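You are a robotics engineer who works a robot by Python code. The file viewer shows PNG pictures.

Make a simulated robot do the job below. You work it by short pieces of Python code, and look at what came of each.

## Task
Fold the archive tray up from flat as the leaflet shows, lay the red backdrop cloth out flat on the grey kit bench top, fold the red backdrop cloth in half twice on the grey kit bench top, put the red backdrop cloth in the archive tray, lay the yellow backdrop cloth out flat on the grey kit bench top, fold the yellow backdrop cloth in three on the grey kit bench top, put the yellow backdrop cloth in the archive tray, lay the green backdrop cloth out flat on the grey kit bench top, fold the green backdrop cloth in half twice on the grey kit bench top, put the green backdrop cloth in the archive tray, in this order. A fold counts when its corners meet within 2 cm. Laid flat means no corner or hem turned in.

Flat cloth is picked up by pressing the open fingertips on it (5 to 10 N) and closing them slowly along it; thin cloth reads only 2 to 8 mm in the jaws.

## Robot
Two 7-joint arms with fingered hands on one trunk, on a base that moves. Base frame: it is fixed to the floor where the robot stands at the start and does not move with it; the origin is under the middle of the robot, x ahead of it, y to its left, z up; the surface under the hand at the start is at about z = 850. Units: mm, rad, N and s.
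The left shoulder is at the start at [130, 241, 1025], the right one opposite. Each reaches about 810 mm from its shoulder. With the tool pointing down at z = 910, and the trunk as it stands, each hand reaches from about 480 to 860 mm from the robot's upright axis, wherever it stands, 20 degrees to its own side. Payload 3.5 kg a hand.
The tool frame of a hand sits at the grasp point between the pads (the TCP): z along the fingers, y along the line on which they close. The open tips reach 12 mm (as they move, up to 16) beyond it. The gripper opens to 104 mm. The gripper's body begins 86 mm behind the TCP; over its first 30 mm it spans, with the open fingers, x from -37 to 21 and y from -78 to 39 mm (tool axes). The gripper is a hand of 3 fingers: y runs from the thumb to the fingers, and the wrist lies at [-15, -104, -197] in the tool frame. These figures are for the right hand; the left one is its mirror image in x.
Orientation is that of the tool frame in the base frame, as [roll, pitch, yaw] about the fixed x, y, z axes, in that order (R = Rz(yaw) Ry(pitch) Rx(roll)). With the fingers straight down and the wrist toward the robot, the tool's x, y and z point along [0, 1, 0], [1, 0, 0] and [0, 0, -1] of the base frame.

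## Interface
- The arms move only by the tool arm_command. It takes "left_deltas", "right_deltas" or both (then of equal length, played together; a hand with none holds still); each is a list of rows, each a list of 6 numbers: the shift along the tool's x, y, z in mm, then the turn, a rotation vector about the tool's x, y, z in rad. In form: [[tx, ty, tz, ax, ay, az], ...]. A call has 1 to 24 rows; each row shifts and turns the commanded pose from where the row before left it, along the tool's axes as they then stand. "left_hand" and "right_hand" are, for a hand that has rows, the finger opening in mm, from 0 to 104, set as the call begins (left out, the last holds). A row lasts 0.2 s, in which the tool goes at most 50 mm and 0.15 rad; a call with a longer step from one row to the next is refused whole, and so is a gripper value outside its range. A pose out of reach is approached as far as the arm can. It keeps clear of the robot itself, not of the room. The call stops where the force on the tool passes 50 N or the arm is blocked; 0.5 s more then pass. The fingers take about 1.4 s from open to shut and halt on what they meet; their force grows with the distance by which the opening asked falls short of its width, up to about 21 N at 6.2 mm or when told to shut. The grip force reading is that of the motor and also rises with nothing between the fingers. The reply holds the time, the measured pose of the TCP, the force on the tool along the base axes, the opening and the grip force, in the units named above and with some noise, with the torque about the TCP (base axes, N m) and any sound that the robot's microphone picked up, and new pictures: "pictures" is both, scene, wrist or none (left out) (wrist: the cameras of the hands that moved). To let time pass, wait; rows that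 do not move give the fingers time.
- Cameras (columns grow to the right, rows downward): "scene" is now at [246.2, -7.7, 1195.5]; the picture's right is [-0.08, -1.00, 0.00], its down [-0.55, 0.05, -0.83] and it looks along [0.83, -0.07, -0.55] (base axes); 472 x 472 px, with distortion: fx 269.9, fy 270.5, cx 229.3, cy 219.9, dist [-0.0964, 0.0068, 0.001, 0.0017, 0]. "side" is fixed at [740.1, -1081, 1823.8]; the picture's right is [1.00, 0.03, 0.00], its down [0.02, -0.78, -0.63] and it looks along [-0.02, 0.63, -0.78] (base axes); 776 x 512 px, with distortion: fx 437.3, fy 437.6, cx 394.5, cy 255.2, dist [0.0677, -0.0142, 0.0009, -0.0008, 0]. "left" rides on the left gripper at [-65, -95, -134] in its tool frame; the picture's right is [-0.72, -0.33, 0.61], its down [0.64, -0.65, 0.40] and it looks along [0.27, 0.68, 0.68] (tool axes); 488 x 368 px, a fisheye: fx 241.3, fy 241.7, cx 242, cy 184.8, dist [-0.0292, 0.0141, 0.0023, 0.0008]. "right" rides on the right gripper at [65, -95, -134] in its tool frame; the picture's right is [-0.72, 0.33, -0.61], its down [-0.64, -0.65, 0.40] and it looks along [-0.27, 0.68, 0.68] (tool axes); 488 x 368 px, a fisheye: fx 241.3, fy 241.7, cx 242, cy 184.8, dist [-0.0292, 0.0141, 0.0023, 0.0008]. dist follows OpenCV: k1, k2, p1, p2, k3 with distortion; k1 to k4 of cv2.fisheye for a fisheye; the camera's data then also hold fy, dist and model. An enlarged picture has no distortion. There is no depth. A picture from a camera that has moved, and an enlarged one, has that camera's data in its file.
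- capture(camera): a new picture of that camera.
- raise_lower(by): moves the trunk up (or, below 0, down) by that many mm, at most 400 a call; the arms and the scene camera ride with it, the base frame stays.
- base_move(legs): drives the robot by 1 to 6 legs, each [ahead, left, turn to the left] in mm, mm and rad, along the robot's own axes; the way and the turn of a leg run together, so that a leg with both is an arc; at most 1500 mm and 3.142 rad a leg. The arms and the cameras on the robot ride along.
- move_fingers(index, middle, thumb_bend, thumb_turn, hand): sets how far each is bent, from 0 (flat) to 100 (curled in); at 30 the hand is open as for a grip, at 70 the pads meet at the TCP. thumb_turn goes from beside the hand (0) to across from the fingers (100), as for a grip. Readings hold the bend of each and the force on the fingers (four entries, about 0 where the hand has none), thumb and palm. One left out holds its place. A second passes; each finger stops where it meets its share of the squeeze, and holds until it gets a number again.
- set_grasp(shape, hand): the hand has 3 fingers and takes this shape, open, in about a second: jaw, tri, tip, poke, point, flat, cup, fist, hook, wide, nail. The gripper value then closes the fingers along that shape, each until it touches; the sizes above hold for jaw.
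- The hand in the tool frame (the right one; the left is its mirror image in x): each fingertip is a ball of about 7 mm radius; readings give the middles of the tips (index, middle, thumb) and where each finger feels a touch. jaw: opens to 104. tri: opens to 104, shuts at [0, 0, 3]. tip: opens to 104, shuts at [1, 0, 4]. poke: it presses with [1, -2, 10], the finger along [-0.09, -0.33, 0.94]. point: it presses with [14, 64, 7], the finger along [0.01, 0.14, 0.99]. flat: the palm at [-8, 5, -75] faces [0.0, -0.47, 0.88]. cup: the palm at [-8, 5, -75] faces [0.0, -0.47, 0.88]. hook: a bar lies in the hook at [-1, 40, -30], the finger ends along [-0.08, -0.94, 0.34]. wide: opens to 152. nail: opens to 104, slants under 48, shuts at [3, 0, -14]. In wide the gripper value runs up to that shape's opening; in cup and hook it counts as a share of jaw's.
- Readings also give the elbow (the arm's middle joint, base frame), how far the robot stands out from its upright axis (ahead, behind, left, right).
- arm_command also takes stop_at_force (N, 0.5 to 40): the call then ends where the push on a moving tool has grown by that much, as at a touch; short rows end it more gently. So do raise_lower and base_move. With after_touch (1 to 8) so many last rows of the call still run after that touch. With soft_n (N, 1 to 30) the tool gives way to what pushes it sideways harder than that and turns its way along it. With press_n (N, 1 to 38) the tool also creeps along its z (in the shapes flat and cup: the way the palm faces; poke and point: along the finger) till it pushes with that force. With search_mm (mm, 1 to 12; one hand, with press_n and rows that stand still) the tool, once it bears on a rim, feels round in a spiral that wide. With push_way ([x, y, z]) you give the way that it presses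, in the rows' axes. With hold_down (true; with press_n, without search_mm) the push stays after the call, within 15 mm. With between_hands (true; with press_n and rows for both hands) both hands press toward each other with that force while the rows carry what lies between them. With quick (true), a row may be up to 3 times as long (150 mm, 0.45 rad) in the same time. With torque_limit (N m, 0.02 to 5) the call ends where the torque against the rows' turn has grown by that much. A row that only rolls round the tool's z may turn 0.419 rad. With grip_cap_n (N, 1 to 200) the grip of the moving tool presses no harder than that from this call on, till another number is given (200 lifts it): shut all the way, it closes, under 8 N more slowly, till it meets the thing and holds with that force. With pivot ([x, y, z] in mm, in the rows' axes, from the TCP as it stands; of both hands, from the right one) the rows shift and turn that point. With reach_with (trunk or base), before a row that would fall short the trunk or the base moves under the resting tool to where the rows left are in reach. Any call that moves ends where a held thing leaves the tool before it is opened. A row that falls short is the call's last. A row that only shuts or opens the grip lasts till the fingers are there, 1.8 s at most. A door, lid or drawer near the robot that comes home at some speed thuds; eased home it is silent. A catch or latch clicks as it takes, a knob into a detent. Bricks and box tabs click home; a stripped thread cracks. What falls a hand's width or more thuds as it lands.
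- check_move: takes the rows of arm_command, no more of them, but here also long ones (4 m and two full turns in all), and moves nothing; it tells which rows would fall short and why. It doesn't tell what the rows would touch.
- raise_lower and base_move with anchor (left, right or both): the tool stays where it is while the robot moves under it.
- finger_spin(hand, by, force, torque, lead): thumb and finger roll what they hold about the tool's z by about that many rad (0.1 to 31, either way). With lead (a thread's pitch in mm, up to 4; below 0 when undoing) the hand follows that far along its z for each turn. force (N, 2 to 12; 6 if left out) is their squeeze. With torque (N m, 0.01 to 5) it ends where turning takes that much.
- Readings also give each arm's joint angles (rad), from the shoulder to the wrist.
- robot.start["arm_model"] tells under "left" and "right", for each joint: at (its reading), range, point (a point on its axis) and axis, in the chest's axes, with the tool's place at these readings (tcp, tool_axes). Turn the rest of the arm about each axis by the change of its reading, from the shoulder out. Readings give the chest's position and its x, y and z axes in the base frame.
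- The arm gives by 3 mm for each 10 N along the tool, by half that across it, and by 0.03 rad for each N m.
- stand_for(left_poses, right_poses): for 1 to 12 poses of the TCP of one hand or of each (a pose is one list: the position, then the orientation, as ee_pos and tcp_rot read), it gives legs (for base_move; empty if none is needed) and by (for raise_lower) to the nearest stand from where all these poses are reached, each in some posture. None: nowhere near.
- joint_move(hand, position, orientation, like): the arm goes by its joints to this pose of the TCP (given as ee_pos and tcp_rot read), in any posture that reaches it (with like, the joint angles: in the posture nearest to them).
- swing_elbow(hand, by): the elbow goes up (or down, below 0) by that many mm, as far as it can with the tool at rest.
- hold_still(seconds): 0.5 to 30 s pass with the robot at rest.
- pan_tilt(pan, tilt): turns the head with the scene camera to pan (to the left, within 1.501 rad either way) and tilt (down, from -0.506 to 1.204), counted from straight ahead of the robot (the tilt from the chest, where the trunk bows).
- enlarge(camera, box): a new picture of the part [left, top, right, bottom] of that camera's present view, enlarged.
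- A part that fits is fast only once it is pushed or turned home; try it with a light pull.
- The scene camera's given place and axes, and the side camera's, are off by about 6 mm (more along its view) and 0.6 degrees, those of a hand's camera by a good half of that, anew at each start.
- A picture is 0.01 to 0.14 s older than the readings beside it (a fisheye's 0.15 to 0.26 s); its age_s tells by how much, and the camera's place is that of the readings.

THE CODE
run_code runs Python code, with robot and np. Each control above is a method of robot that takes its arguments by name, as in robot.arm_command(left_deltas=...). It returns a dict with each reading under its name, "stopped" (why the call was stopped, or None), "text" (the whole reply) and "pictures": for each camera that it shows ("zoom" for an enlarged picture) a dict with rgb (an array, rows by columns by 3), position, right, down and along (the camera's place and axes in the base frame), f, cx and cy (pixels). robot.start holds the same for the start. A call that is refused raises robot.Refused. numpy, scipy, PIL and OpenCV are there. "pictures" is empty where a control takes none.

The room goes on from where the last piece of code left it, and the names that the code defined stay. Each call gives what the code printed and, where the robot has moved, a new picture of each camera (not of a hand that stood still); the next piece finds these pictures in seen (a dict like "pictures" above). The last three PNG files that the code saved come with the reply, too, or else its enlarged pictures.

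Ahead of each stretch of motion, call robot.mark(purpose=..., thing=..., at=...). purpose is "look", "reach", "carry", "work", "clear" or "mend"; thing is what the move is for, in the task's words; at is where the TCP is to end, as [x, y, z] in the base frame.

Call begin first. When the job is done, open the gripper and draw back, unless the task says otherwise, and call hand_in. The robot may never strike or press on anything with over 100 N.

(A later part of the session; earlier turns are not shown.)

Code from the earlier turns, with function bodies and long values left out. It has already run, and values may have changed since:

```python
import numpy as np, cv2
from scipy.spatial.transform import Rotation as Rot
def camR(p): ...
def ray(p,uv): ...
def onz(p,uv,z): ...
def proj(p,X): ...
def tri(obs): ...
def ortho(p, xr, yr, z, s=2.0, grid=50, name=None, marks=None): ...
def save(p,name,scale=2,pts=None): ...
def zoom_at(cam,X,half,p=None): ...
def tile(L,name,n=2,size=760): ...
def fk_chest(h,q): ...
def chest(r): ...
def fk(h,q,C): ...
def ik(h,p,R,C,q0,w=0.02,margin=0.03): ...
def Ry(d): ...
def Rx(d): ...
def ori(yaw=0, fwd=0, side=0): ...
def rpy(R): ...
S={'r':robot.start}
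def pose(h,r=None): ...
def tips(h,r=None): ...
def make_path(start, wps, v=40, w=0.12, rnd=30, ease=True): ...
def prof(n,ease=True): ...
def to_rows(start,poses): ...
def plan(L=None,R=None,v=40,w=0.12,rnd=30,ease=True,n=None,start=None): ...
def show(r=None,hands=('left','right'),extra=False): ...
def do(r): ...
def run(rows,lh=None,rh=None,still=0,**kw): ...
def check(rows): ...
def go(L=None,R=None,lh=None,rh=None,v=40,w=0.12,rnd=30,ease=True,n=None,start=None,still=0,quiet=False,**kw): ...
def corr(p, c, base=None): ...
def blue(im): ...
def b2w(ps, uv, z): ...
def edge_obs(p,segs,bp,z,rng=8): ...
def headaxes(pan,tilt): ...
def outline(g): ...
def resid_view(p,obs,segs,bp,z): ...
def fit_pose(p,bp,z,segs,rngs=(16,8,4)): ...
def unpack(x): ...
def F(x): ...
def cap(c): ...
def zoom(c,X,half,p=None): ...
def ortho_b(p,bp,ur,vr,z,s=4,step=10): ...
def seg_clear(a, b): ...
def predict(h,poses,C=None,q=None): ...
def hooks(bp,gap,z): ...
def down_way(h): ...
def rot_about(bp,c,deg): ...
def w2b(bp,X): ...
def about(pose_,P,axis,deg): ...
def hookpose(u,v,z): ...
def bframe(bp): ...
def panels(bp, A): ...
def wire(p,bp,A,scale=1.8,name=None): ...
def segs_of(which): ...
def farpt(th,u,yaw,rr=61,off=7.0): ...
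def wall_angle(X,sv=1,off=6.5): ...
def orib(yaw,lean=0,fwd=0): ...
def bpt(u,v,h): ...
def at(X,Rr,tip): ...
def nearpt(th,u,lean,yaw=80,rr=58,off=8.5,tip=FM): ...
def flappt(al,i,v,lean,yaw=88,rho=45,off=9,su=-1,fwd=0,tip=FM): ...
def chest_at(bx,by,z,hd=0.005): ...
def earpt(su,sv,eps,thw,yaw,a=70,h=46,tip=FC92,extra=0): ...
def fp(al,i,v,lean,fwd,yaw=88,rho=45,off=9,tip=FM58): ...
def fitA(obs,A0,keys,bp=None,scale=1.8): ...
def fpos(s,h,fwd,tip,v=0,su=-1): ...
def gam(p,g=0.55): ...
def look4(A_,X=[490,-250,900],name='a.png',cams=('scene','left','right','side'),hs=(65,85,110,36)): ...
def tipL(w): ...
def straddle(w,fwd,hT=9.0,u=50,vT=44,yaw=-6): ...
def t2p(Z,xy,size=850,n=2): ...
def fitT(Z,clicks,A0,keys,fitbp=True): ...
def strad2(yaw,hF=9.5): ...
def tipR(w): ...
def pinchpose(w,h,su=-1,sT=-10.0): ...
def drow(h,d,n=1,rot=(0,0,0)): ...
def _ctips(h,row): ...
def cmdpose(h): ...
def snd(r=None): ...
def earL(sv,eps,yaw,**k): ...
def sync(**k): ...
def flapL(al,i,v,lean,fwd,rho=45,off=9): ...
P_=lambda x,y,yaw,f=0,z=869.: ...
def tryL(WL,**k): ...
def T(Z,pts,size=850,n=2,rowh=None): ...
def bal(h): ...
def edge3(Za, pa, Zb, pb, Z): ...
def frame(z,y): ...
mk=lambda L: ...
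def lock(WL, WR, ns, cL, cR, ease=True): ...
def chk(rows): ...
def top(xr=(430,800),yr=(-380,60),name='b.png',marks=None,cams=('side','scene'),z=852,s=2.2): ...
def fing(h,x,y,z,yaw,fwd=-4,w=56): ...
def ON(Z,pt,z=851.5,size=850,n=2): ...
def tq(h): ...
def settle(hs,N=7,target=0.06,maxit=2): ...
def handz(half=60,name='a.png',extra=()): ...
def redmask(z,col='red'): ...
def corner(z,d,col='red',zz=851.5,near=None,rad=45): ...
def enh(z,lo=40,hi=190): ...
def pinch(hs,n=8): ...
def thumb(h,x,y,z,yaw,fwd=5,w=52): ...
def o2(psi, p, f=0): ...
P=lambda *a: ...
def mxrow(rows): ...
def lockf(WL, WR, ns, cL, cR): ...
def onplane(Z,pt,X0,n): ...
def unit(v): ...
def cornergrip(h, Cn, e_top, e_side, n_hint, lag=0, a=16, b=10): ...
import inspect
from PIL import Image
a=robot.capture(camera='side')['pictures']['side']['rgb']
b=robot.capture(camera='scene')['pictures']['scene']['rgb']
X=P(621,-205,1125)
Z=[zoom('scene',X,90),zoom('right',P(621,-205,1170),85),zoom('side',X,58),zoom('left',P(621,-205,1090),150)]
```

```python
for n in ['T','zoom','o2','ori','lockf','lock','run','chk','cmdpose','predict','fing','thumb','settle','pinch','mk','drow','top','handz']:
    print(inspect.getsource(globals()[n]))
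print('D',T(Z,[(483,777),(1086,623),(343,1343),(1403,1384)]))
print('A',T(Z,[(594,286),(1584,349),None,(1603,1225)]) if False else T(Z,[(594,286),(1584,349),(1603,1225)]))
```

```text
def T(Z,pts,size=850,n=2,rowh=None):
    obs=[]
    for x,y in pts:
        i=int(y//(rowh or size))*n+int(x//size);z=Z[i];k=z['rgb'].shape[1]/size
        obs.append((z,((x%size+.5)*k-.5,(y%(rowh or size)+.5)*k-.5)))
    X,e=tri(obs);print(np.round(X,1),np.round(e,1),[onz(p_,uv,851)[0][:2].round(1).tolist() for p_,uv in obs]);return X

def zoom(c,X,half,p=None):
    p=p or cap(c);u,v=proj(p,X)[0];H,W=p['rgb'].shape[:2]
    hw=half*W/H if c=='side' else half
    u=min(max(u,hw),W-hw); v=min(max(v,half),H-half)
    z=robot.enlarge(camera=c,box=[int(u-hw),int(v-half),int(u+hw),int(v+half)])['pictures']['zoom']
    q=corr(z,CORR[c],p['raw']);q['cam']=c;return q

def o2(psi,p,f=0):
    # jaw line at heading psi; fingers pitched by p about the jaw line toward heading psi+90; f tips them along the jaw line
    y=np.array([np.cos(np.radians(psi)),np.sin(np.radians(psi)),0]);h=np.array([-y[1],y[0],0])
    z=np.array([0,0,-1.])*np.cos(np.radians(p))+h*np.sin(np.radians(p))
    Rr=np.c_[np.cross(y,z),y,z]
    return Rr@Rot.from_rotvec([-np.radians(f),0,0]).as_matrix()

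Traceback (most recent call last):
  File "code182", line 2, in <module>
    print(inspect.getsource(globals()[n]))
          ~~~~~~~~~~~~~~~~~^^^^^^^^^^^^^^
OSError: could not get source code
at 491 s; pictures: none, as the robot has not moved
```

```python
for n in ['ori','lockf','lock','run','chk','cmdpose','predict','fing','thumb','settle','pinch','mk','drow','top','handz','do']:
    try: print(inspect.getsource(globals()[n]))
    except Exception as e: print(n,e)
D=T(Z,[(483,777),(1086,623),(343,1343),(1403,1384)])
A=T(Z,[(594,286),(1584,349),(1603,1225)])
A2=T(Z,[(571,393),(1494,371),(490,1250)])
C=T(Z,[(487,522),(514,1318)])
Z2=[zoom('side',P(650,-250,1150),30),zoom('scene',P(650,-250,1150),40),zoom('right',P(650,-250,1150),32),zoom('left',P(650,-250,1150),32)]
tile(Z2,'a.png',2,850)
```

```text
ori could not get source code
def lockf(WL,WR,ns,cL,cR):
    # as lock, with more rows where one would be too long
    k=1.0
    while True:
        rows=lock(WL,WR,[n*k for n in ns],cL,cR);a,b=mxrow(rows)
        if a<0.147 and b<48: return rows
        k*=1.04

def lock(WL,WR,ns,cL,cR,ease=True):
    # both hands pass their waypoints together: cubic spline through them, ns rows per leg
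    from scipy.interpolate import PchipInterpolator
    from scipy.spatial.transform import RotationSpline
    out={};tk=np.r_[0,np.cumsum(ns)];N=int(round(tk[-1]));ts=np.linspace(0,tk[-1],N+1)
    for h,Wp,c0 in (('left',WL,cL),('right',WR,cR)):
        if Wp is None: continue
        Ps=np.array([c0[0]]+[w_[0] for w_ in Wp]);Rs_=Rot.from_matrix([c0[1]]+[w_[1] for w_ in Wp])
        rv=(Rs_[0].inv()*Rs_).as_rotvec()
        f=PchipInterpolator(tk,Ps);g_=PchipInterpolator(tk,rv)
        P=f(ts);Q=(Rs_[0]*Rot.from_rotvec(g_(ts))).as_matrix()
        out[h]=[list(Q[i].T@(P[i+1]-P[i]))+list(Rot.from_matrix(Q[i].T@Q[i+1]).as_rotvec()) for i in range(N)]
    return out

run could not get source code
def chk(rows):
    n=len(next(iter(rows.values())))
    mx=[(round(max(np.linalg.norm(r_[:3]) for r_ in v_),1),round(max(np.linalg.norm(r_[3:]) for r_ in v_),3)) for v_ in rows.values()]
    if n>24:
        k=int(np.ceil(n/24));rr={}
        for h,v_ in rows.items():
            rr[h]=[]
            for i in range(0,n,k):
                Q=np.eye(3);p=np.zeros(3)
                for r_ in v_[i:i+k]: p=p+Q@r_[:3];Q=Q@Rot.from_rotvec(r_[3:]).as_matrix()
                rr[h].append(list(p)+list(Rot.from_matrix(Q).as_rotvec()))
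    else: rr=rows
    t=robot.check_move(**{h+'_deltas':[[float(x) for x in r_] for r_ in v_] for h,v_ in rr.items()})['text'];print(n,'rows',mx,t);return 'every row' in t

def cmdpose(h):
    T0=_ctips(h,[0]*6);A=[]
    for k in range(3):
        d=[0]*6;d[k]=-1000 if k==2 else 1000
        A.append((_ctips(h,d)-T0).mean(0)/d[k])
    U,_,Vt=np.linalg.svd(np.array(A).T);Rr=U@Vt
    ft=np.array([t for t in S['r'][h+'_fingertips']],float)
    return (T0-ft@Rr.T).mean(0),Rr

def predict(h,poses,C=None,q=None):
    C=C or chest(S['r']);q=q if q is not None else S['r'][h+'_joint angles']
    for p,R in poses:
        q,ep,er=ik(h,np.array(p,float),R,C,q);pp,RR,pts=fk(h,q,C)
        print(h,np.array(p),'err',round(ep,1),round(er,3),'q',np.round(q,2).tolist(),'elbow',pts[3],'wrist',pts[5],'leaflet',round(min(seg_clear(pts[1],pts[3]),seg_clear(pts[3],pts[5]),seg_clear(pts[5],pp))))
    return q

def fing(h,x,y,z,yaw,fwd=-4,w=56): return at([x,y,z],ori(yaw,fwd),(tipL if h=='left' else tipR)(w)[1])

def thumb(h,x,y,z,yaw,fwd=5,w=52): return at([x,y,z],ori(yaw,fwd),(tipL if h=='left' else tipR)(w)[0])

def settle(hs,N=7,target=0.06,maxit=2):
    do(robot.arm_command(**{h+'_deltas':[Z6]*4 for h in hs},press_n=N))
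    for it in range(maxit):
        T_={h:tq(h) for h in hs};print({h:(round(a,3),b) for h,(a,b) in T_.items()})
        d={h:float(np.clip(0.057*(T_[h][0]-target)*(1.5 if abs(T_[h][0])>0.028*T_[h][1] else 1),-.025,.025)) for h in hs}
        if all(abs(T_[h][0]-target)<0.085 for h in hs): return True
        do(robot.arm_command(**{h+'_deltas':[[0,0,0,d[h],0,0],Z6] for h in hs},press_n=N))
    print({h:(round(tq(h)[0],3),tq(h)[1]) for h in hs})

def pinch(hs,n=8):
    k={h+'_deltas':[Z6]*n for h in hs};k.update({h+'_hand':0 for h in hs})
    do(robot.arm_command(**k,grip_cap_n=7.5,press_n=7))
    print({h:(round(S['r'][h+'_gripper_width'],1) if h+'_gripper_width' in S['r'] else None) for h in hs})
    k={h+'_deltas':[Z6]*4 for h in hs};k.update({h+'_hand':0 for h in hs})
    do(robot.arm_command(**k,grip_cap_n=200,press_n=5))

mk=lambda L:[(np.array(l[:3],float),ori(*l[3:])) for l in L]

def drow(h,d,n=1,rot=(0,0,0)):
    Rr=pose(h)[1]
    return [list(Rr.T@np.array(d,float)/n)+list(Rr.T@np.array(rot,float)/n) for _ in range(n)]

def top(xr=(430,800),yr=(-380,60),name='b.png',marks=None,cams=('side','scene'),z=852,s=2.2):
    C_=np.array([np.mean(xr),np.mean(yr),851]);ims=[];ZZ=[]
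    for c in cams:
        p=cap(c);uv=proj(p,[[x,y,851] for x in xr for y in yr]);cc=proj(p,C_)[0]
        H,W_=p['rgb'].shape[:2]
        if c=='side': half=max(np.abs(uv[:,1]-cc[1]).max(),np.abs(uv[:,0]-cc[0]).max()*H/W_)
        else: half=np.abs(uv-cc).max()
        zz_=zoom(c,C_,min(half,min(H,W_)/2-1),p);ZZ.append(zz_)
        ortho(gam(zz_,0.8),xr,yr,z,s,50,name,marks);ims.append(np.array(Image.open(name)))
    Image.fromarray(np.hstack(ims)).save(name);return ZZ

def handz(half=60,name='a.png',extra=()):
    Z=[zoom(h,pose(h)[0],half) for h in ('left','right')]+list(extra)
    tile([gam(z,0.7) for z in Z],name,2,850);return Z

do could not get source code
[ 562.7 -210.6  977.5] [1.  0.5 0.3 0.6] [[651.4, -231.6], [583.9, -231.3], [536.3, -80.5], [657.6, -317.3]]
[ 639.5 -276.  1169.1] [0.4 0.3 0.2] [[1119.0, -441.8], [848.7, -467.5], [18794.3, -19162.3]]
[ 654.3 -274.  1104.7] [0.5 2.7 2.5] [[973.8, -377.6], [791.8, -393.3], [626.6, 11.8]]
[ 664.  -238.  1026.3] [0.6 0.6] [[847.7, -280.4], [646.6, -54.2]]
at 491 s; pictures: a.png
```

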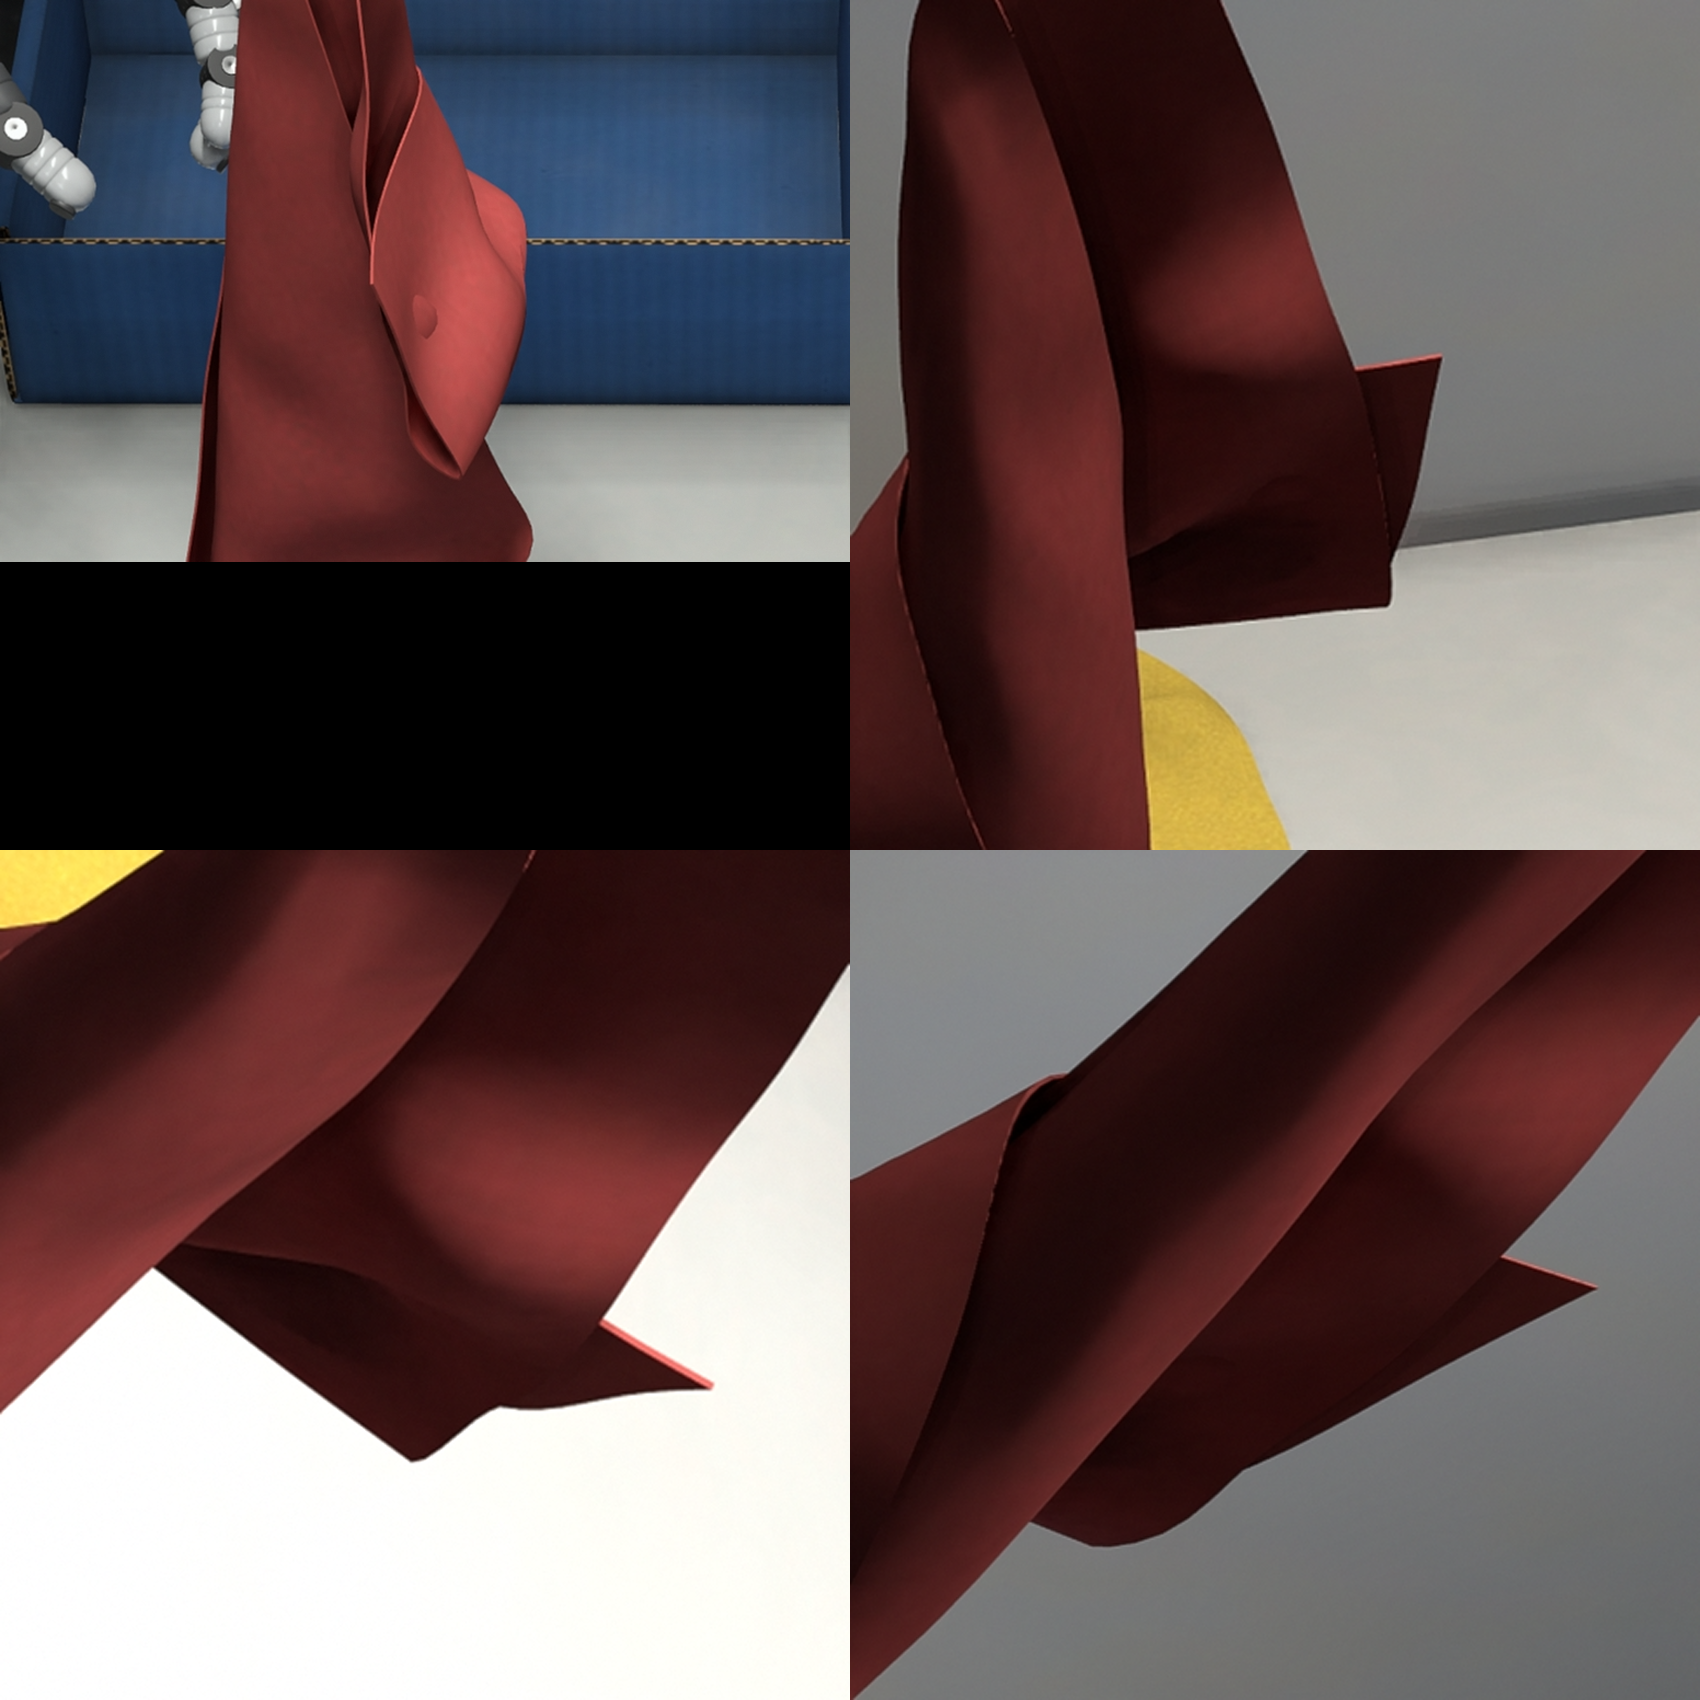

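```python
print(S['r']['text'][:1500])
for pos in [(660,-170,1290),(690,-200,1270)]:
    for psi in (-90,-105):
        predict('right',[(P(*pos),o2(psi,0,-5))])
for pos in [(587,-176,1169),(617,-206,1149)]:
    for psi,p in ((60,-60),(50,-60),(60,-40),(65,-80)):
        predict('left',[(P(*pos),o2(psi,p))])
print([ (j['range']) for j in robot.start['arm_model']['left']['joints']] if 'joints' in robot.start['arm_model']['left'] else robot.start['arm_model']['left'])
```

```text
t: 488.1
left_ee_pos: [541.3, -51.6, 1037.0]
left_tcp_rot: [-3.139, 0.965, 2.185]
left_contact_force: [0.0, 0.2, -0.6]
left_mean force: [0.01, -0.13, 0.38]
left_wrist_torque: [-0.02, 0.0, 0.02]
left_width: 36.3
left_grasp_force: 0.1
left_shape: jaw
left_bend: [56.0, 56.0, 56.0, 100.0]
left_finger forces: [0.1, 0.0, 0.0, 0.0, 0.0, 0.0]
left_fingertips: [[-6.5, 25.5, 3.8], [10.8, 25.4, 4.3], [-0.4, -26.8, 2.6]]
left_joint angles: [1.342, 0.737, -1.789, 2.402, -0.01, -1.456, 2.806]
left_elbow: [374.7, 306.0, 1180.9]
right_ee_pos: [620.9, -205.5, 1290.0]
right_tcp_rot: [2.882, 0.001, 1.57]
right_contact_force: [-0.1, -0.2, -0.3]
right_mean force: [-0.14, -0.05, -0.13]
right_wrist_torque: [0.04, 0.01, -0.01]
right_width: 0.1
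right_grasp_force: 20.8
right_shape: jaw
right_bend: [70.0, 70.0, 70.0, 100.0]
right_finger forces: [0.0, 0.1, 0.1, 0.0, 0.0, 0.0]
right_fingertips: [[7.4, 2.2, 3.1], [-7.9, 3.4, 5.9], [-0.2, -0.8, 1.9]]
right_joint angles: [2.025, 0.504, -1.365, 1.829, 1.103, -1.625, 1.267]
right_elbow: [401.6, -479.1, 1366.2]
left joints allow a turn about the tool's z of: [3.316, -1.222]
right joints allow a turn about the tool's z of: [1.92, -2.443]
trunk travel left (down, up): [-357.0, 397.0]
robot x, y, heading: [95.3, -116.8, 0.001]
stands out: [560.0, 240.0, 489.0, 425.0]
chest position: [124.6, -118.6, 1264.0]
chest axes: [[0.9963, 0.0042, -0.0856], [-0.0042, 1.0, 0.0], [0.0856, 0.0003, 0.9963]]
head pan, tilt: [-0.248, 0.6]
right [ 660. -170. 1290.] err 16.1 0.093 q [2.25, -0.37, -2.52, 0.33, 2.28, -1.98, 1.95] elbow [ 385.9 -233.  1397. ] wrist [ 613.3  -99.  1489.6] leaflet 344
right [ 660. -170. 1290.] err 24.3 0.166 q [2.29, -0.34, -2.54, 0.43, 2.38, -1.98, 2.24] elbow [ 384.  -242.8 1408.5] wrist [ 615.  -105.6 1486.8] leaflet 338
right [ 690. -200. 1270.] err 18.3 0.098 q [2.12, -0.33, -2.27, 0.21, 1.92, -1.98, 1.87] elbow [ 401.8 -238.9 1370.4] wrist [ 638.4 -126.6 1468.9] leaflet 314
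right [ 690. -200. 1270.] err 26.7 0.161 q [2.17, -0.32, -2.54, 0.29, 2.27, -1.98, 2.14] elbow [ 401.4 -248.2 1380.7] wrist [ 641.2 -132.7 1467.1] leaflet 307
left [ 587. -176. 1169.] err 8.5 0.061 q [1.62, 0.05, -1.56, 1.93, 0.42, -1.98, 2.97] elbow [ 446.   108.8 1251.3] wrist [ 390.5 -165.3 1257.5] leaflet 304
left [ 587. -176. 1169.] err 0.0 0.0 q [1.51, 0.12, -1.47, 2.03, 0.29, -1.94, 2.81] elbow [ 443.4  129.6 1219.4] wrist [ 383.2 -141.3 1254.5] leaflet 305
left [ 587. -176. 1169.] err 0.0 0.0 q [1.81, -0.04, -1.55, 1.72, 0.89, -1.98, 2.87] elbow [ 440.2   81.4 1308.8] wrist [ 414.9 -197.2 1310.3] leaflet 305
left [ 587. -176. 1169.] err 0.0 0.0 q [1.0, -0.08, -1.32, 1.89, -0.62, -1.98, 2.62] elbow [ 384.3   72.  1085.3] wrist [ 364.5 -187.4 1188.3] leaflet 305
left [ 617. -206. 1149.] err 0.0 0.0 q [1.46, -0.08, -1.49, 1.71, 0.21, -1.98, 2.85] elbow [ 436.4   69.8 1205.1] wrist [ 410.3 -207.2 1234.5] leaflet 271
left [ 617. -206. 1149.] err 0.0 0.0 q [1.48, 0.04, -1.51, 1.83, 0.24, -1.81, 2.8] elbow [ 441.7  106.  1210.9] wrist [ 413.2 -171.3 1234.5] leaflet 271
left [ 617. -206. 1149.] err 0.0 0.0 q [1.63, -0.15, -1.45, 1.51, 0.63, -1.98, 2.68] elbow [ 437.9   50.5 1256.8] wrist [ 444.9 -227.2 1290.3] leaflet 271
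left [ 617. -206. 1149.] err 0.0 0.0 q [1.26, -0.11, -1.54, 1.67, -0.29, -1.97, 2.97] elbow [ 417.3   60.7 1147.8] wrist [ 394.4 -217.4 1168.4] leaflet 271
{'at': [2.66425, -0.16511, -0.99135, 0.65694, 1.19258, -2.00992, 0.77615], 'range': [[-1.15192, 2.96706], [-0.40143, 2.56563], [-2.56563, 2.56563], [0.03491, 2.51327], [-2.86234, 2.86234], [-2.00713, 2.00713], [-3.00197, 3.00197]], 'point': [[20.0, 173.5, 0.0], [20.0, 240.5, 0.0], [61.0, 225.6, 79.3], [140.9, 167.2, 268.0], [163.4, 126.6, 349.2], [167.8, 6.6, 495.5], [212.8, 6.6, 463.9]], 'axis': [[0.0, -1.0, 0.0], [-0.8882, 0.0, 0.4594], [-0.4531, 0.1644, -0.8762], [0.7019, -0.5401, -0.4643], [-0.0232, 0.6342, -0.7728], [-0.4024, -0.7136, -0.5735], [-0.8184, -0.0002, 0.5746]], 'slides': [False, False, False, False, False, False, False], 'tcp': [327.9, -8.5, 340.0], 'tool_axes': [[-0.0001, 1.0, 0.0002], [0.9514, 0.0, 0.3078], [0.3078, 0.0003, -0.9514]]}
at 491 s; pictures: none, as the robot has not moved
```

```python
C0=chest(S['r']);qR0=np.array(S['r']['right_joint angles']);qL0=np.array(S['r']['left_joint angles'])
RNG={h:np.array(robot.start['arm_model'][h]['range']) for h in ('left','right')}
def feas(h,p,R,q0,C=None):
    C=C or C0
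    q,ep,er=ik(h,np.array(p,float),R,C,q0);m=np.minimum(q-RNG[h][:,0],RNG[h][:,1]-q)
    return q,ep,er,m.min(),int(m.argmin())+1
off=A-P(621,-205.5,1290)
for pos in [(600,-170,1200),(640,-170,1200),(640,-230,1200),(680,-220,1200)]:
    for psi in (-80,-95,-110):
        for p,f in ((0,0),(0,15),(25,0),(-25,0),(0,-20)):
            q,ep,er,m,j=feas('right',pos,o2(psi,p,f),qR0)
            if ep<1 and er<.01: print(pos,psi,p,f,round(m,2),j,np.round(q,2))
print()
for pos in [(520,-230,1220),(560,-230,1220),(520,-230,1290)]:
    for psi in (115,130,145):
        for p,f in ((0,0),(0,15),(-25,0)):
            q=qR0
            for s in (0.33,0.66,1): q,ep,er,m,j=feas('right',pos,o2(psi*s,p*s,f),q)
            if ep<1 and er<.01: print(pos,psi,p,f,round(m,2),j,np.round(q,2))
```

```text
(600, -170, 1200) -80 0 0 0.03 6 [ 2.2 -0.1 -1.9  1.1  1.8 -2.   2.4]
(600, -170, 1200) -80 0 15 0.03 6 [ 2.2 -0.3 -2.2  0.9  1.9 -2.   2.3]
(600, -170, 1200) -80 25 0 0.03 6 [ 2.1  0.1 -1.7  1.6  1.4 -2.   2.9]
(600, -170, 1200) -80 0 -20 0.03 6 [ 2.   0.1 -1.6  1.2  1.7 -2.   2.4]
(600, -170, 1200) -95 0 0 0.03 6 [ 2.2 -0.2 -2.2  0.8  2.1 -2.   2.4]
(600, -170, 1200) -95 25 0 0.03 7 [ 2.4 -0.1 -2.1  1.4  1.9 -1.7  3. ]
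(600, -170, 1200) -95 0 -20 0.03 6 [ 2.   0.1 -1.6  1.1  1.8 -2.   2.7]
(600, -170, 1200) -110 25 0 0.03 7 [ 2.4 -0.3 -2.4  1.1  2.2 -1.8  3. ]
(600, -170, 1200) -110 0 -20 0.03 6 [ 2.1  0.1 -1.7  1.1  1.9 -2.   2.9]
(640, -170, 1200) -80 0 0 0.03 6 [ 2.1 -0.2 -2.   0.8  1.7 -2.   2.2]
(640, -170, 1200) -80 25 0 0.03 6 [ 2.   0.1 -1.7  1.4  1.3 -2.   2.7]
(640, -170, 1200) -80 0 -20 0.03 6 [ 2.   0.  -1.6  0.9  1.6 -2.   2.2]
(640, -170, 1200) -95 25 0 0.03 6 [ 2.1 -0.1 -1.9  1.1  1.5 -2.   2.9]
(640, -170, 1200) -95 0 -20 0.03 6 [ 2.  -0.  -1.7  0.8  1.7 -2.   2.5]
(640, -170, 1200) -110 25 0 0.03 6 [ 2.1 -0.3 -2.1  0.8  1.8 -2.   2.9]
(640, -170, 1200) -110 0 -20 0.03 6 [ 2.  -0.1 -1.8  0.7  1.9 -2.   2.7]
(640, -230, 1200) -80 0 0 0.03 6 [ 2.1  0.  -1.9  1.   1.6 -2.   2.2]
(640, -230, 1200) -80 0 15 0.03 6 [ 2.2 -0.2 -2.2  1.   1.7 -2.   2.2]
(640, -230, 1200) -80 25 0 0.03 6 [ 2.   0.2 -1.7  1.6  1.3 -2.   2.7]
(640, -230, 1200) -80 0 -20 0.03 6 [ 2.   0.2 -1.6  1.1  1.6 -2.   2.2]
(640, -230, 1200) -95 0 0 0.03 6 [ 2.2 -0.1 -2.2  0.8  1.9 -2.   2.3]
(640, -230, 1200) -95 25 0 0.03 6 [ 2.1  0.1 -1.8  1.4  1.5 -2.   2.9]
(640, -230, 1200) -95 0 -20 0.03 6 [ 2.   0.2 -1.6  1.   1.7 -2.   2.5]
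(640, -230, 1200) -110 25 0 0.03 7 [ 2.2 -0.1 -2.1  1.1  1.8 -1.9  3. ]
(640, -230, 1200) -110 0 -20 0.03 6 [ 2.   0.1 -1.7  1.   1.8 -2.   2.7]
(680, -220, 1200) -80 0 0 0.03 6 [ 2.  -0.2 -1.9  0.6  1.5 -2.   2. ]
(680, -220, 1200) -80 0 15 0.03 6 [ 2.  -0.3 -2.2  0.4  1.5 -2.   1.9]
(680, -220, 1200) -80 25 0 0.03 6 [ 1.9  0.2 -1.6  1.4  1.1 -2.   2.5]
(680, -220, 1200) -80 0 -20 0.03 6 [ 1.9  0.1 -1.5  0.7  1.4 -2.   2. ]
(680, -220, 1200) -95 25 0 0.03 6 [ 2.   0.  -1.8  1.1  1.3 -2.   2.7]
(680, -220, 1200) -95 0 -20 0.03 6 [ 2.  -0.  -1.6  0.6  1.6 -2.   2.2]
(680, -220, 1200) -110 25 0 0.03 6 [ 2.1 -0.2 -2.   0.8  1.6 -2.   2.8]
(680, -220, 1200) -110 0 -20 0.03 6 [ 2.  -0.1 -1.9  0.4  1.8 -2.   2.4]

(520, -230, 1220) 115 0 0 0.25 6 [ 1.6  0.5 -1.   1.5  2.1 -1.8 -0.8]
(520, -230, 1220) 115 0 15 0.35 6 [ 1.5  0.6 -0.9  1.5  2.2 -1.7 -0.9]
(520, -230, 1220) 115 -25 0 0.61 4 [ 1.6  0.8 -1.   1.9  2.  -1.4 -1. ]
(520, -230, 1220) 130 0 0 0.1 6 [ 1.6  0.5 -1.   1.4  2.1 -1.9 -1.1]
(520, -230, 1220) 130 0 15 0.12 6 [ 1.6  0.5 -0.9  1.3  2.2 -1.9 -1.1]
(520, -230, 1220) 130 -25 0 0.46 6 [ 1.5  0.7 -0.9  1.8  2.1 -1.6 -1.2]
(520, -230, 1220) 145 0 0 0.03 6 [ 1.7  0.4 -1.1  1.3  2.2 -2.  -1.3]
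(520, -230, 1220) 145 0 15 0.03 6 [ 1.7  0.4 -1.3  1.1  2.5 -2.  -1.5]
(520, -230, 1220) 145 -25 0 0.27 6 [ 1.5  0.6 -0.9  1.6  2.1 -1.7 -1.5]
(560, -230, 1220) 115 0 0 0.2 6 [ 1.7  0.5 -1.   1.3  2.  -1.8 -1. ]
(560, -230, 1220) 115 0 15 0.26 6 [ 1.6  0.5 -0.9  1.2  2.2 -1.8 -1.1]
(560, -230, 1220) 115 -25 0 0.58 6 [ 1.6  0.7 -1.   1.7  1.9 -1.4 -1.1]
(560, -230, 1220) 130 0 0 0.03 6 [ 1.7  0.3 -1.   1.1  2.  -2.  -1.2]
(560, -230, 1220) 130 0 15 0.03 6 [ 1.6  0.4 -1.   1.   2.2 -2.  -1.3]
(560, -230, 1220) 130 -25 0 0.41 6 [ 1.6  0.6 -0.9  1.6  2.  -1.6 -1.4]
(560, -230, 1220) 145 0 0 0.03 6 [ 1.9  0.3 -1.4  1.   2.3 -2.  -1.6]
(560, -230, 1220) 145 -25 0 0.21 6 [ 1.6  0.5 -0.9  1.4  2.1 -1.8 -1.6]
(520, -230, 1290) 115 0 0 0.1 6 [ 1.7  0.4 -0.9  1.4  2.1 -1.9 -0.8]
(520, -230, 1290) 115 0 15 0.2 6 [ 1.6  0.5 -0.8  1.3  2.2 -1.8 -0.8]
(520, -230, 1290) 115 -25 0 0.43 6 [ 1.7  0.7 -0.8  1.8  2.  -1.6 -0.9]
(520, -230, 1290) 130 0 0 0.03 6 [ 1.8  0.4 -1.   1.2  2.2 -2.  -1.1]
(520, -230, 1290) 130 0 15 0.03 6 [ 1.7  0.4 -0.9  1.1  2.3 -2.  -1.1]
(520, -230, 1290) 130 -25 0 0.28 6 [ 1.6  0.6 -0.8  1.6  2.1 -1.7 -1.1]
(520, -230, 1290) 145 0 0 0.03 6 [ 2.   0.4 -1.5  1.1  2.5 -2.  -1.5]
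(520, -230, 1290) 145 -25 0 0.11 6 [ 1.6  0.5 -0.7  1.5  2.1 -1.9 -1.4]
at 491 s; pictures: none, as the robot has not moved
```

```python
def Rz(d): return Rot.from_euler('z',d,degrees=True).as_matrix()
pR=P(640,-110,1235)
for psi in (-50,-60,-70):
    q,ep,er,m,j=feas('right',pR,o2(psi,0,10),qR0);print(psi,round(ep,1),round(er,3),round(m,2),j,np.round(q,2))
    Ap=pR+Rz(psi)@off;print('  A',Ap)
    for p in (50,70,85):
        q=qL0
        for s in np.linspace(0.2,1,5): q,ep,er,m,j=feas('left',P(541,-52,1037)*(1-s)+s*Ap,o2(35+(psi-10-35)*s,-55+(p+55)*s),q)
        pp,RR,pts=fk('left',q,C0)
        print('    ',p,round(ep,1),round(er,3),round(m,2),j,np.round(q,2),pts[3].round(),pts[5].round())
```

```text
-50 0.0 0.0 0.03 6 [ 2.1 -0.2 -1.7  0.9  1.2 -2.   1.8]
  A [ 597.8 -169.5 1114.1]
     50 0.0 0.0 0.42 2 [ 2.1  0.  -2.   1.9  0.8 -1.2  0.8] [ 425.  103. 1373.] [ 423. -150. 1252.]
     70 0.0 0.0 0.22 2 [ 2.1 -0.2 -2.1  1.9  0.6 -1.5  0.9] [ 415.   46. 1372.] [ 390. -169. 1196.]
     85 0.0 0.0 0.06 2 [ 2.1 -0.3 -2.3  1.9  0.5 -1.6  1. ] [ 403.    1. 1361.] [ 377. -177. 1146.]
-60 0.6 0.004 0.03 2 [ 2.1 -0.4 -1.8  0.7  1.4 -2.   1.9]
  A [ 588.1 -161.3 1114.1]
     50 0.0 0.0 0.51 4 [ 2.1  0.1 -2.   2.   0.7 -1.1  0.8] [ 425.  141. 1373.] [ 420. -111. 1252.]
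     70 0.0 0.0 0.35 2 [ 2.1 -0.1 -2.2  2.   0.4 -1.4  0.9] [ 422.   85. 1377.] [ 383. -125. 1196.]
     85 0.0 0.0 0.16 2 [ 2.1 -0.2 -2.3  2.   0.3 -1.6  1. ] [ 412.   32. 1371.] [ 369. -130. 1146.]
-70 11.0 0.069 0.03 2 [ 2.1 -0.4 -1.9  0.7  1.6 -2.   2. ]
  A [ 580.  -151.5 1114.1]
     50 0.0 0.0 0.42 4 [ 2.   0.3 -2.   2.1  0.6 -0.9  0.6] [ 422.  183. 1365.] [ 423.  -73. 1252.]
     70 0.0 0.0 0.34 4 [ 2.1  0.1 -2.2  2.2  0.2 -1.3  0.8] [ 427.  136. 1369.] [ 384.  -80. 1196.]
     85 0.0 0.0 0.18 3 [ 2.1 -0.1 -2.4  2.1  0.  -1.5  1. ] [ 422.   75. 1372.] [ 370.  -83. 1146.]
at 491 s; pictures: none, as the robot has not moved
```

```python
cL,cR=cmdpose('left'),cmdpose('right')
pR=P(620,-150,1240);RR_=o2(-50,0,8)
Ap=pR+Rz(-50)@off;RL=o2(-60,65);pre=Ap-65*RL[:,2]
print(Ap,pre)
WL=[(P(495,-80,1085),o2(-5,0)),(pre,RL)]
WR=[(P(621,-180,1268),o2(-25,0,12)),(pR,RR_)]
predict('left',WL);predict('right',WR)
rows=lockf(WL,WR,[9,10],cL,cR)
if chk(rows):
    robot.mark(purpose='mend',thing='red backdrop cloth',at=[float(v) for v in pre])
    run(rows,lh=26,still=3);show(S['r'],extra=True)
    Z=[zoom('scene',Ap,45),zoom('right',Ap,50),zoom('side',Ap,32),zoom('left',Ap,60)]
    tile([gam(z,0.7) for z in Z],'a.png',2,850)
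```

```text
[ 577.8 -209.5 1119.1] [ 526.8 -238.9 1146.5]
left [ 495.  -80. 1085.] err 0.0 0.0 q [1.77, 0.43, -1.6, 2.23, 1.02, -1.62, 1.72] elbow [ 428.   221.4 1293.3] wrist [ 392.2  -55.8 1282.2] leaflet 404
left [ 526.8 -238.9 1146.5] err 0.0 0.0 q [2.14, -0.33, -1.91, 1.82, 0.79, -1.57, 0.87] elbow [ 393.2   -1.1 1382. ] wrist [ 325.3 -234.6 1243.6] leaflet 252
right [ 621. -180. 1268.] err 0.0 0.0 q [2.04, 0.23, -1.46, 1.61, 1.09, -1.92, 1.63] elbow [ 422.4 -399.2 1378.5] wrist [ 484.8 -133.3 1439.2] leaflet 332
right [ 620. -150. 1240.] err 0.0 0.0 q [2.14, -0.05, -1.7, 1.22, 1.36, -1.98, 1.96] elbow [ 413.1 -315.3 1397.6] wrist [ 524.2  -59.6 1420.8] leaflet 349
23 rows [(np.float64(20.0), np.float64(0.142)), (np.float64(3.6), np.float64(0.042))] every row is in reach
left fingertips at the last pose, as now bent (base frame): [[540.0, -260.0, 1140.0], [546.0, -256.0, 1155.0], [516.0, -215.0, 1146.0]]
right fingertips at the last pose, as now bent (base frame): [[627.0, -147.0, 1237.0], [617.0, -159.0, 1235.0], [620.0, -150.0, 1238.0]]
t 497.5 stopped: None base [95.4, -116.8, 0.001]
  left [ 526.3 -237.8 1147. ] z [ 0.8  0.5 -0.4] y [ 0.5 -0.9  0. ] F [-0.1, 0.0, 0.8] w 27.2 g 0.0 ff [0.0, 0.0, 0.0, 0.0, 0.0, 0.0]
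    q [1.904, -0.267, -1.766, 1.827, 0.593, -1.735, 0.668] elbow [423.4, 20.6, 1324.2] tips [[537.1, -254.5, 1139.3], [543.9, -251.2, 1154.5], [517.9, -217.8, 1145.9]]
  right [ 620.6 -151.2 1240.2] z [ 0.1 -0.1 -1. ] y [ 0.6 -0.8  0.1] F [0.1, -0.3, 0.1] w 0.1 g 20.8 ff [0.0, 0.1, 0.1, 0.1, 0.0, 0.0]
    q [2.152, -0.047, -1.712, 1.223, 1.374, -1.967, 1.958] elbow [413.6, -315.2, 1401.0] tips [[629.6, -148.9, 1236.7], [617.3, -159.5, 1234.8], [620.1, -150.9, 1238.2]]
   left_mean force : [0.36, -0.08, 0.11]
   right_mean force : [0.01, 0.03, -0.47]
   left joints allow a turn about the tool's z of : [0.873, -0.524]
   right joints allow a turn about the tool's z of : [0.524, -2.967]
at 499 s; pictures: scene, right, left, side, a.png
```

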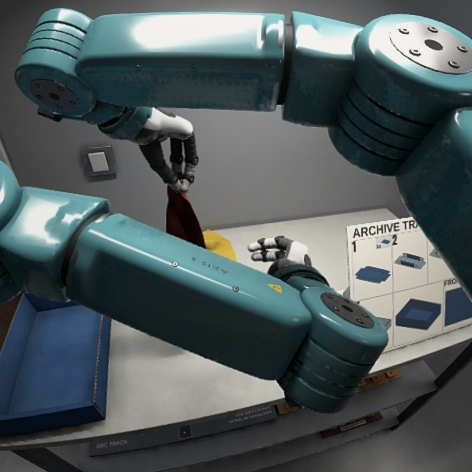

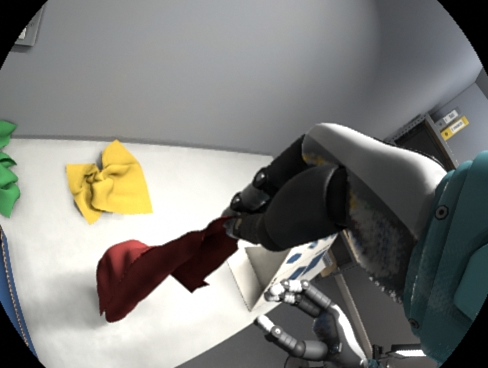

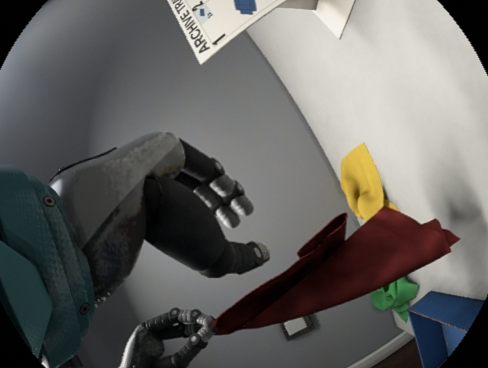

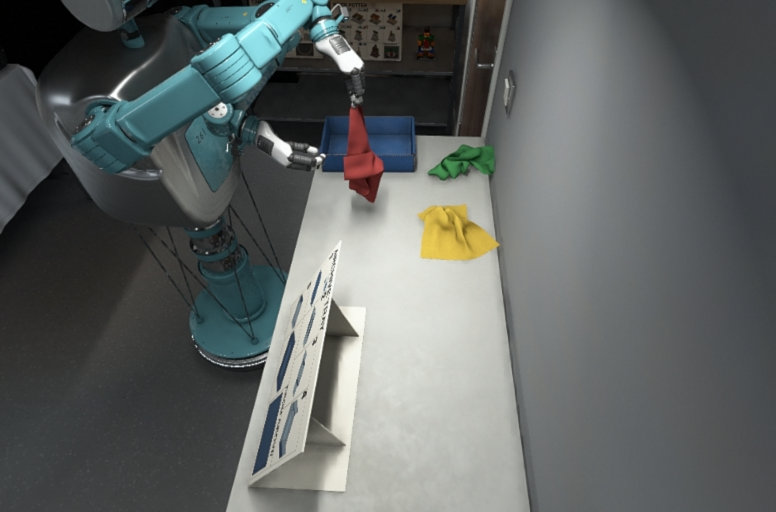

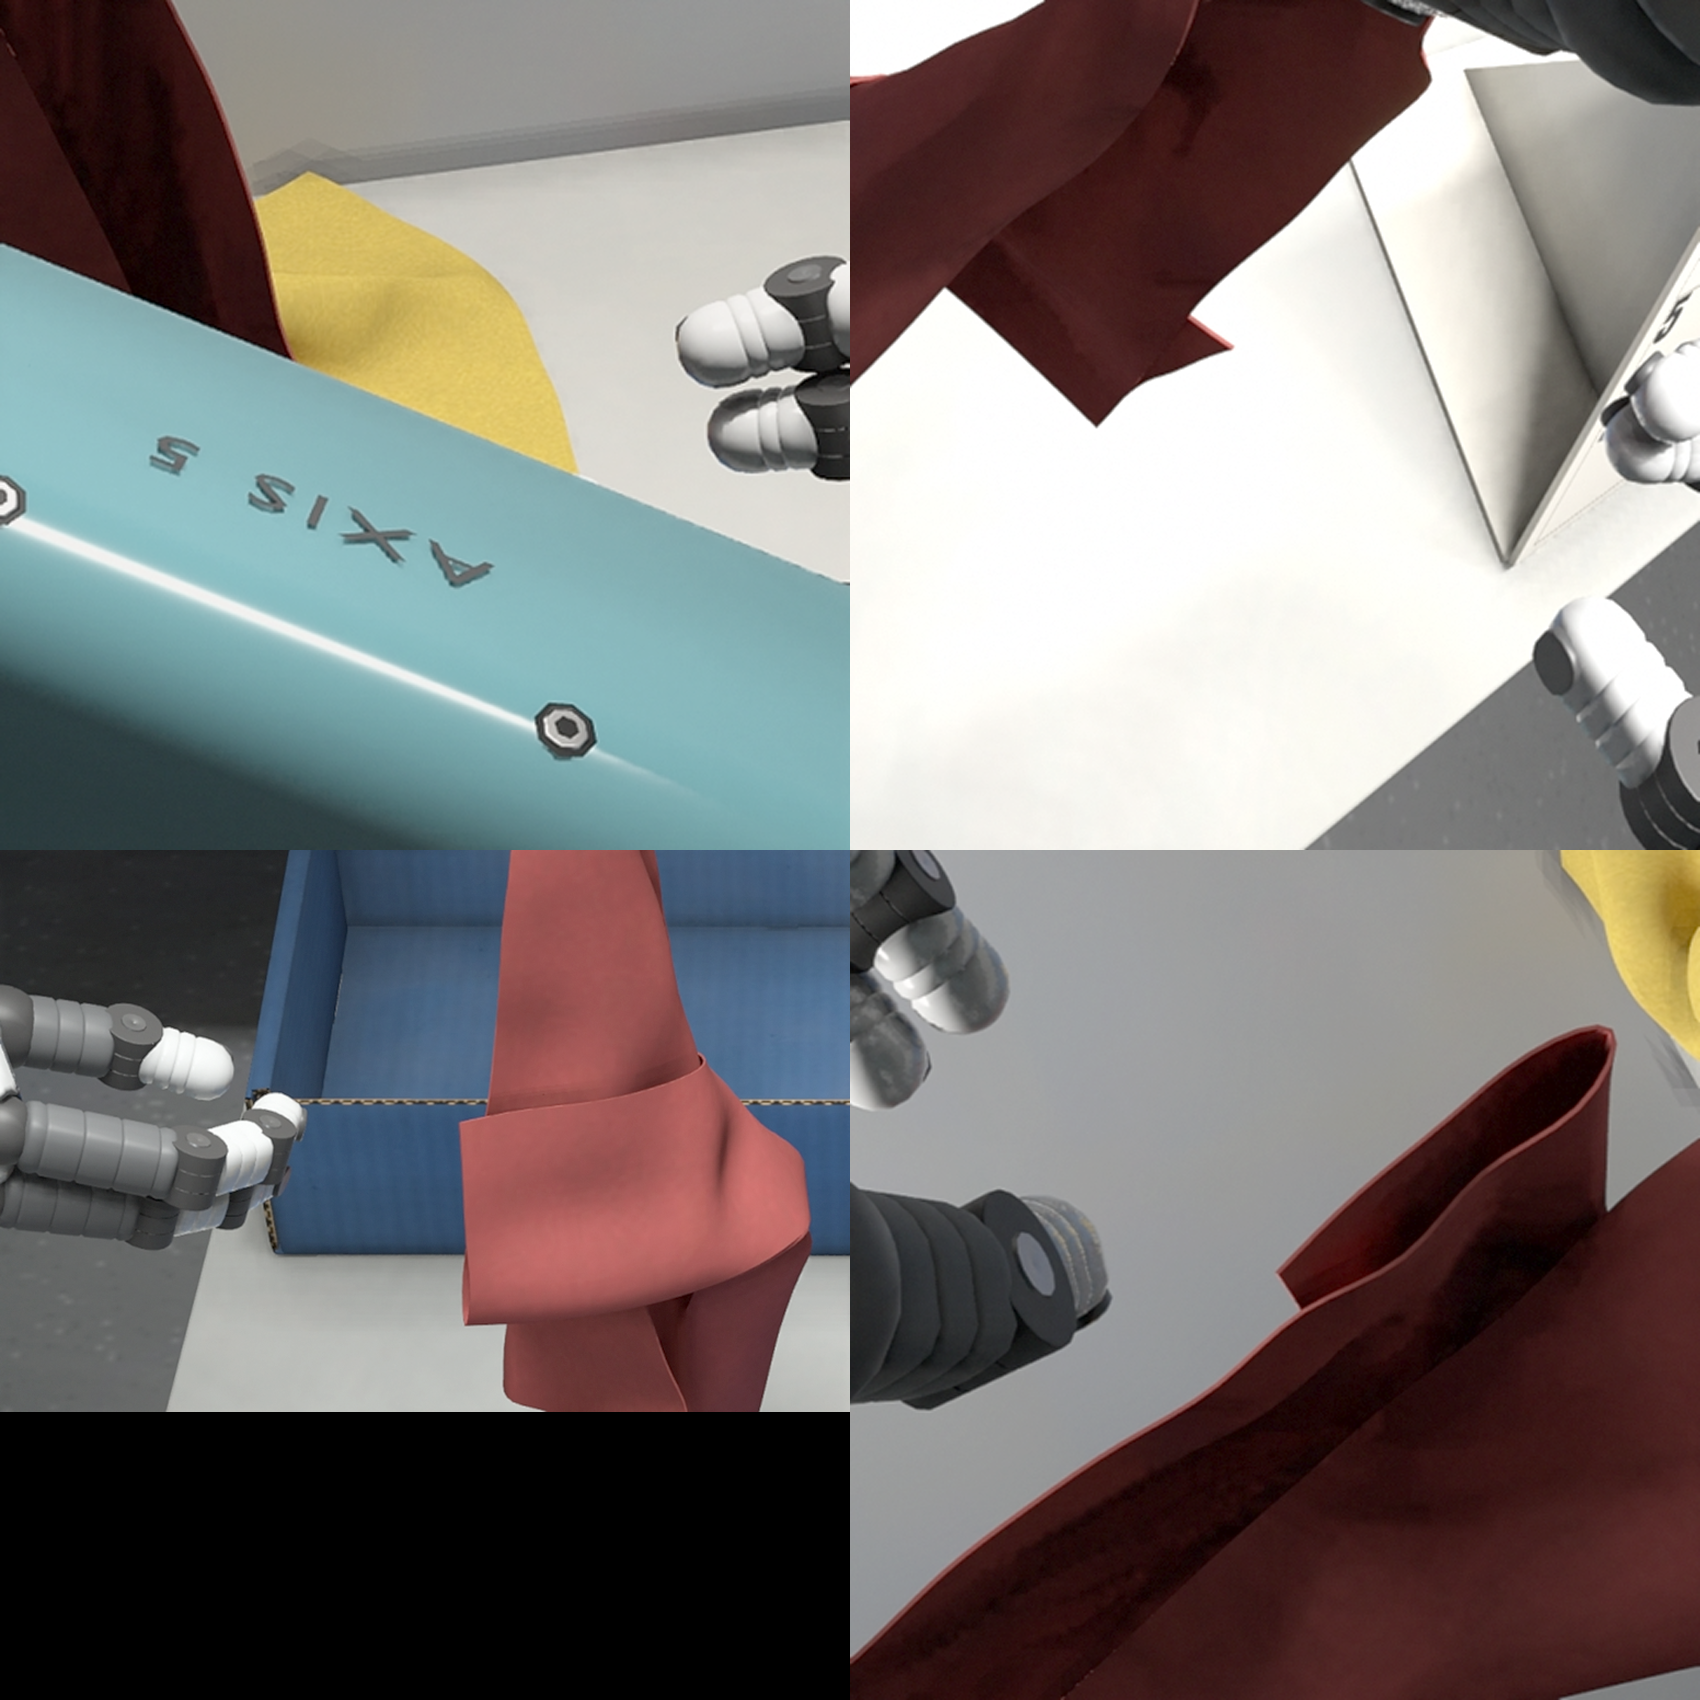

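```python
A=T(Z,[(1233,349),(460,1123),(1278,1273)])
A2=T(Z,[(1097,427),(466,1325),(1610,1030)])
Et=edge3(Z,[(460,1123),(488,1116),(550,1104)],Z,[(1278,1273),(1302,1310)],Z) if False else None
Z2=[zoom('side',A+P(25,15,-20),18),zoom('right',A,22),zoom('left',A+P(0,0,-15),36)]
tile([gam(z,0.6) for z in Z2],'a.png',2,850)
```

```text
[ 585.9 -199.1 1114.6] [0.8 0.8 1. ] [[573.7, -392.3], [529.2, 126.0], [2613.8, 58.4]]
[ 582.4 -210.8 1048.5] [1.2 1.1 0.9] [[571.6, -330.4], [543.2, 8.6], [1070.4, -173.8]]
at 499 s; pictures: a.png
```

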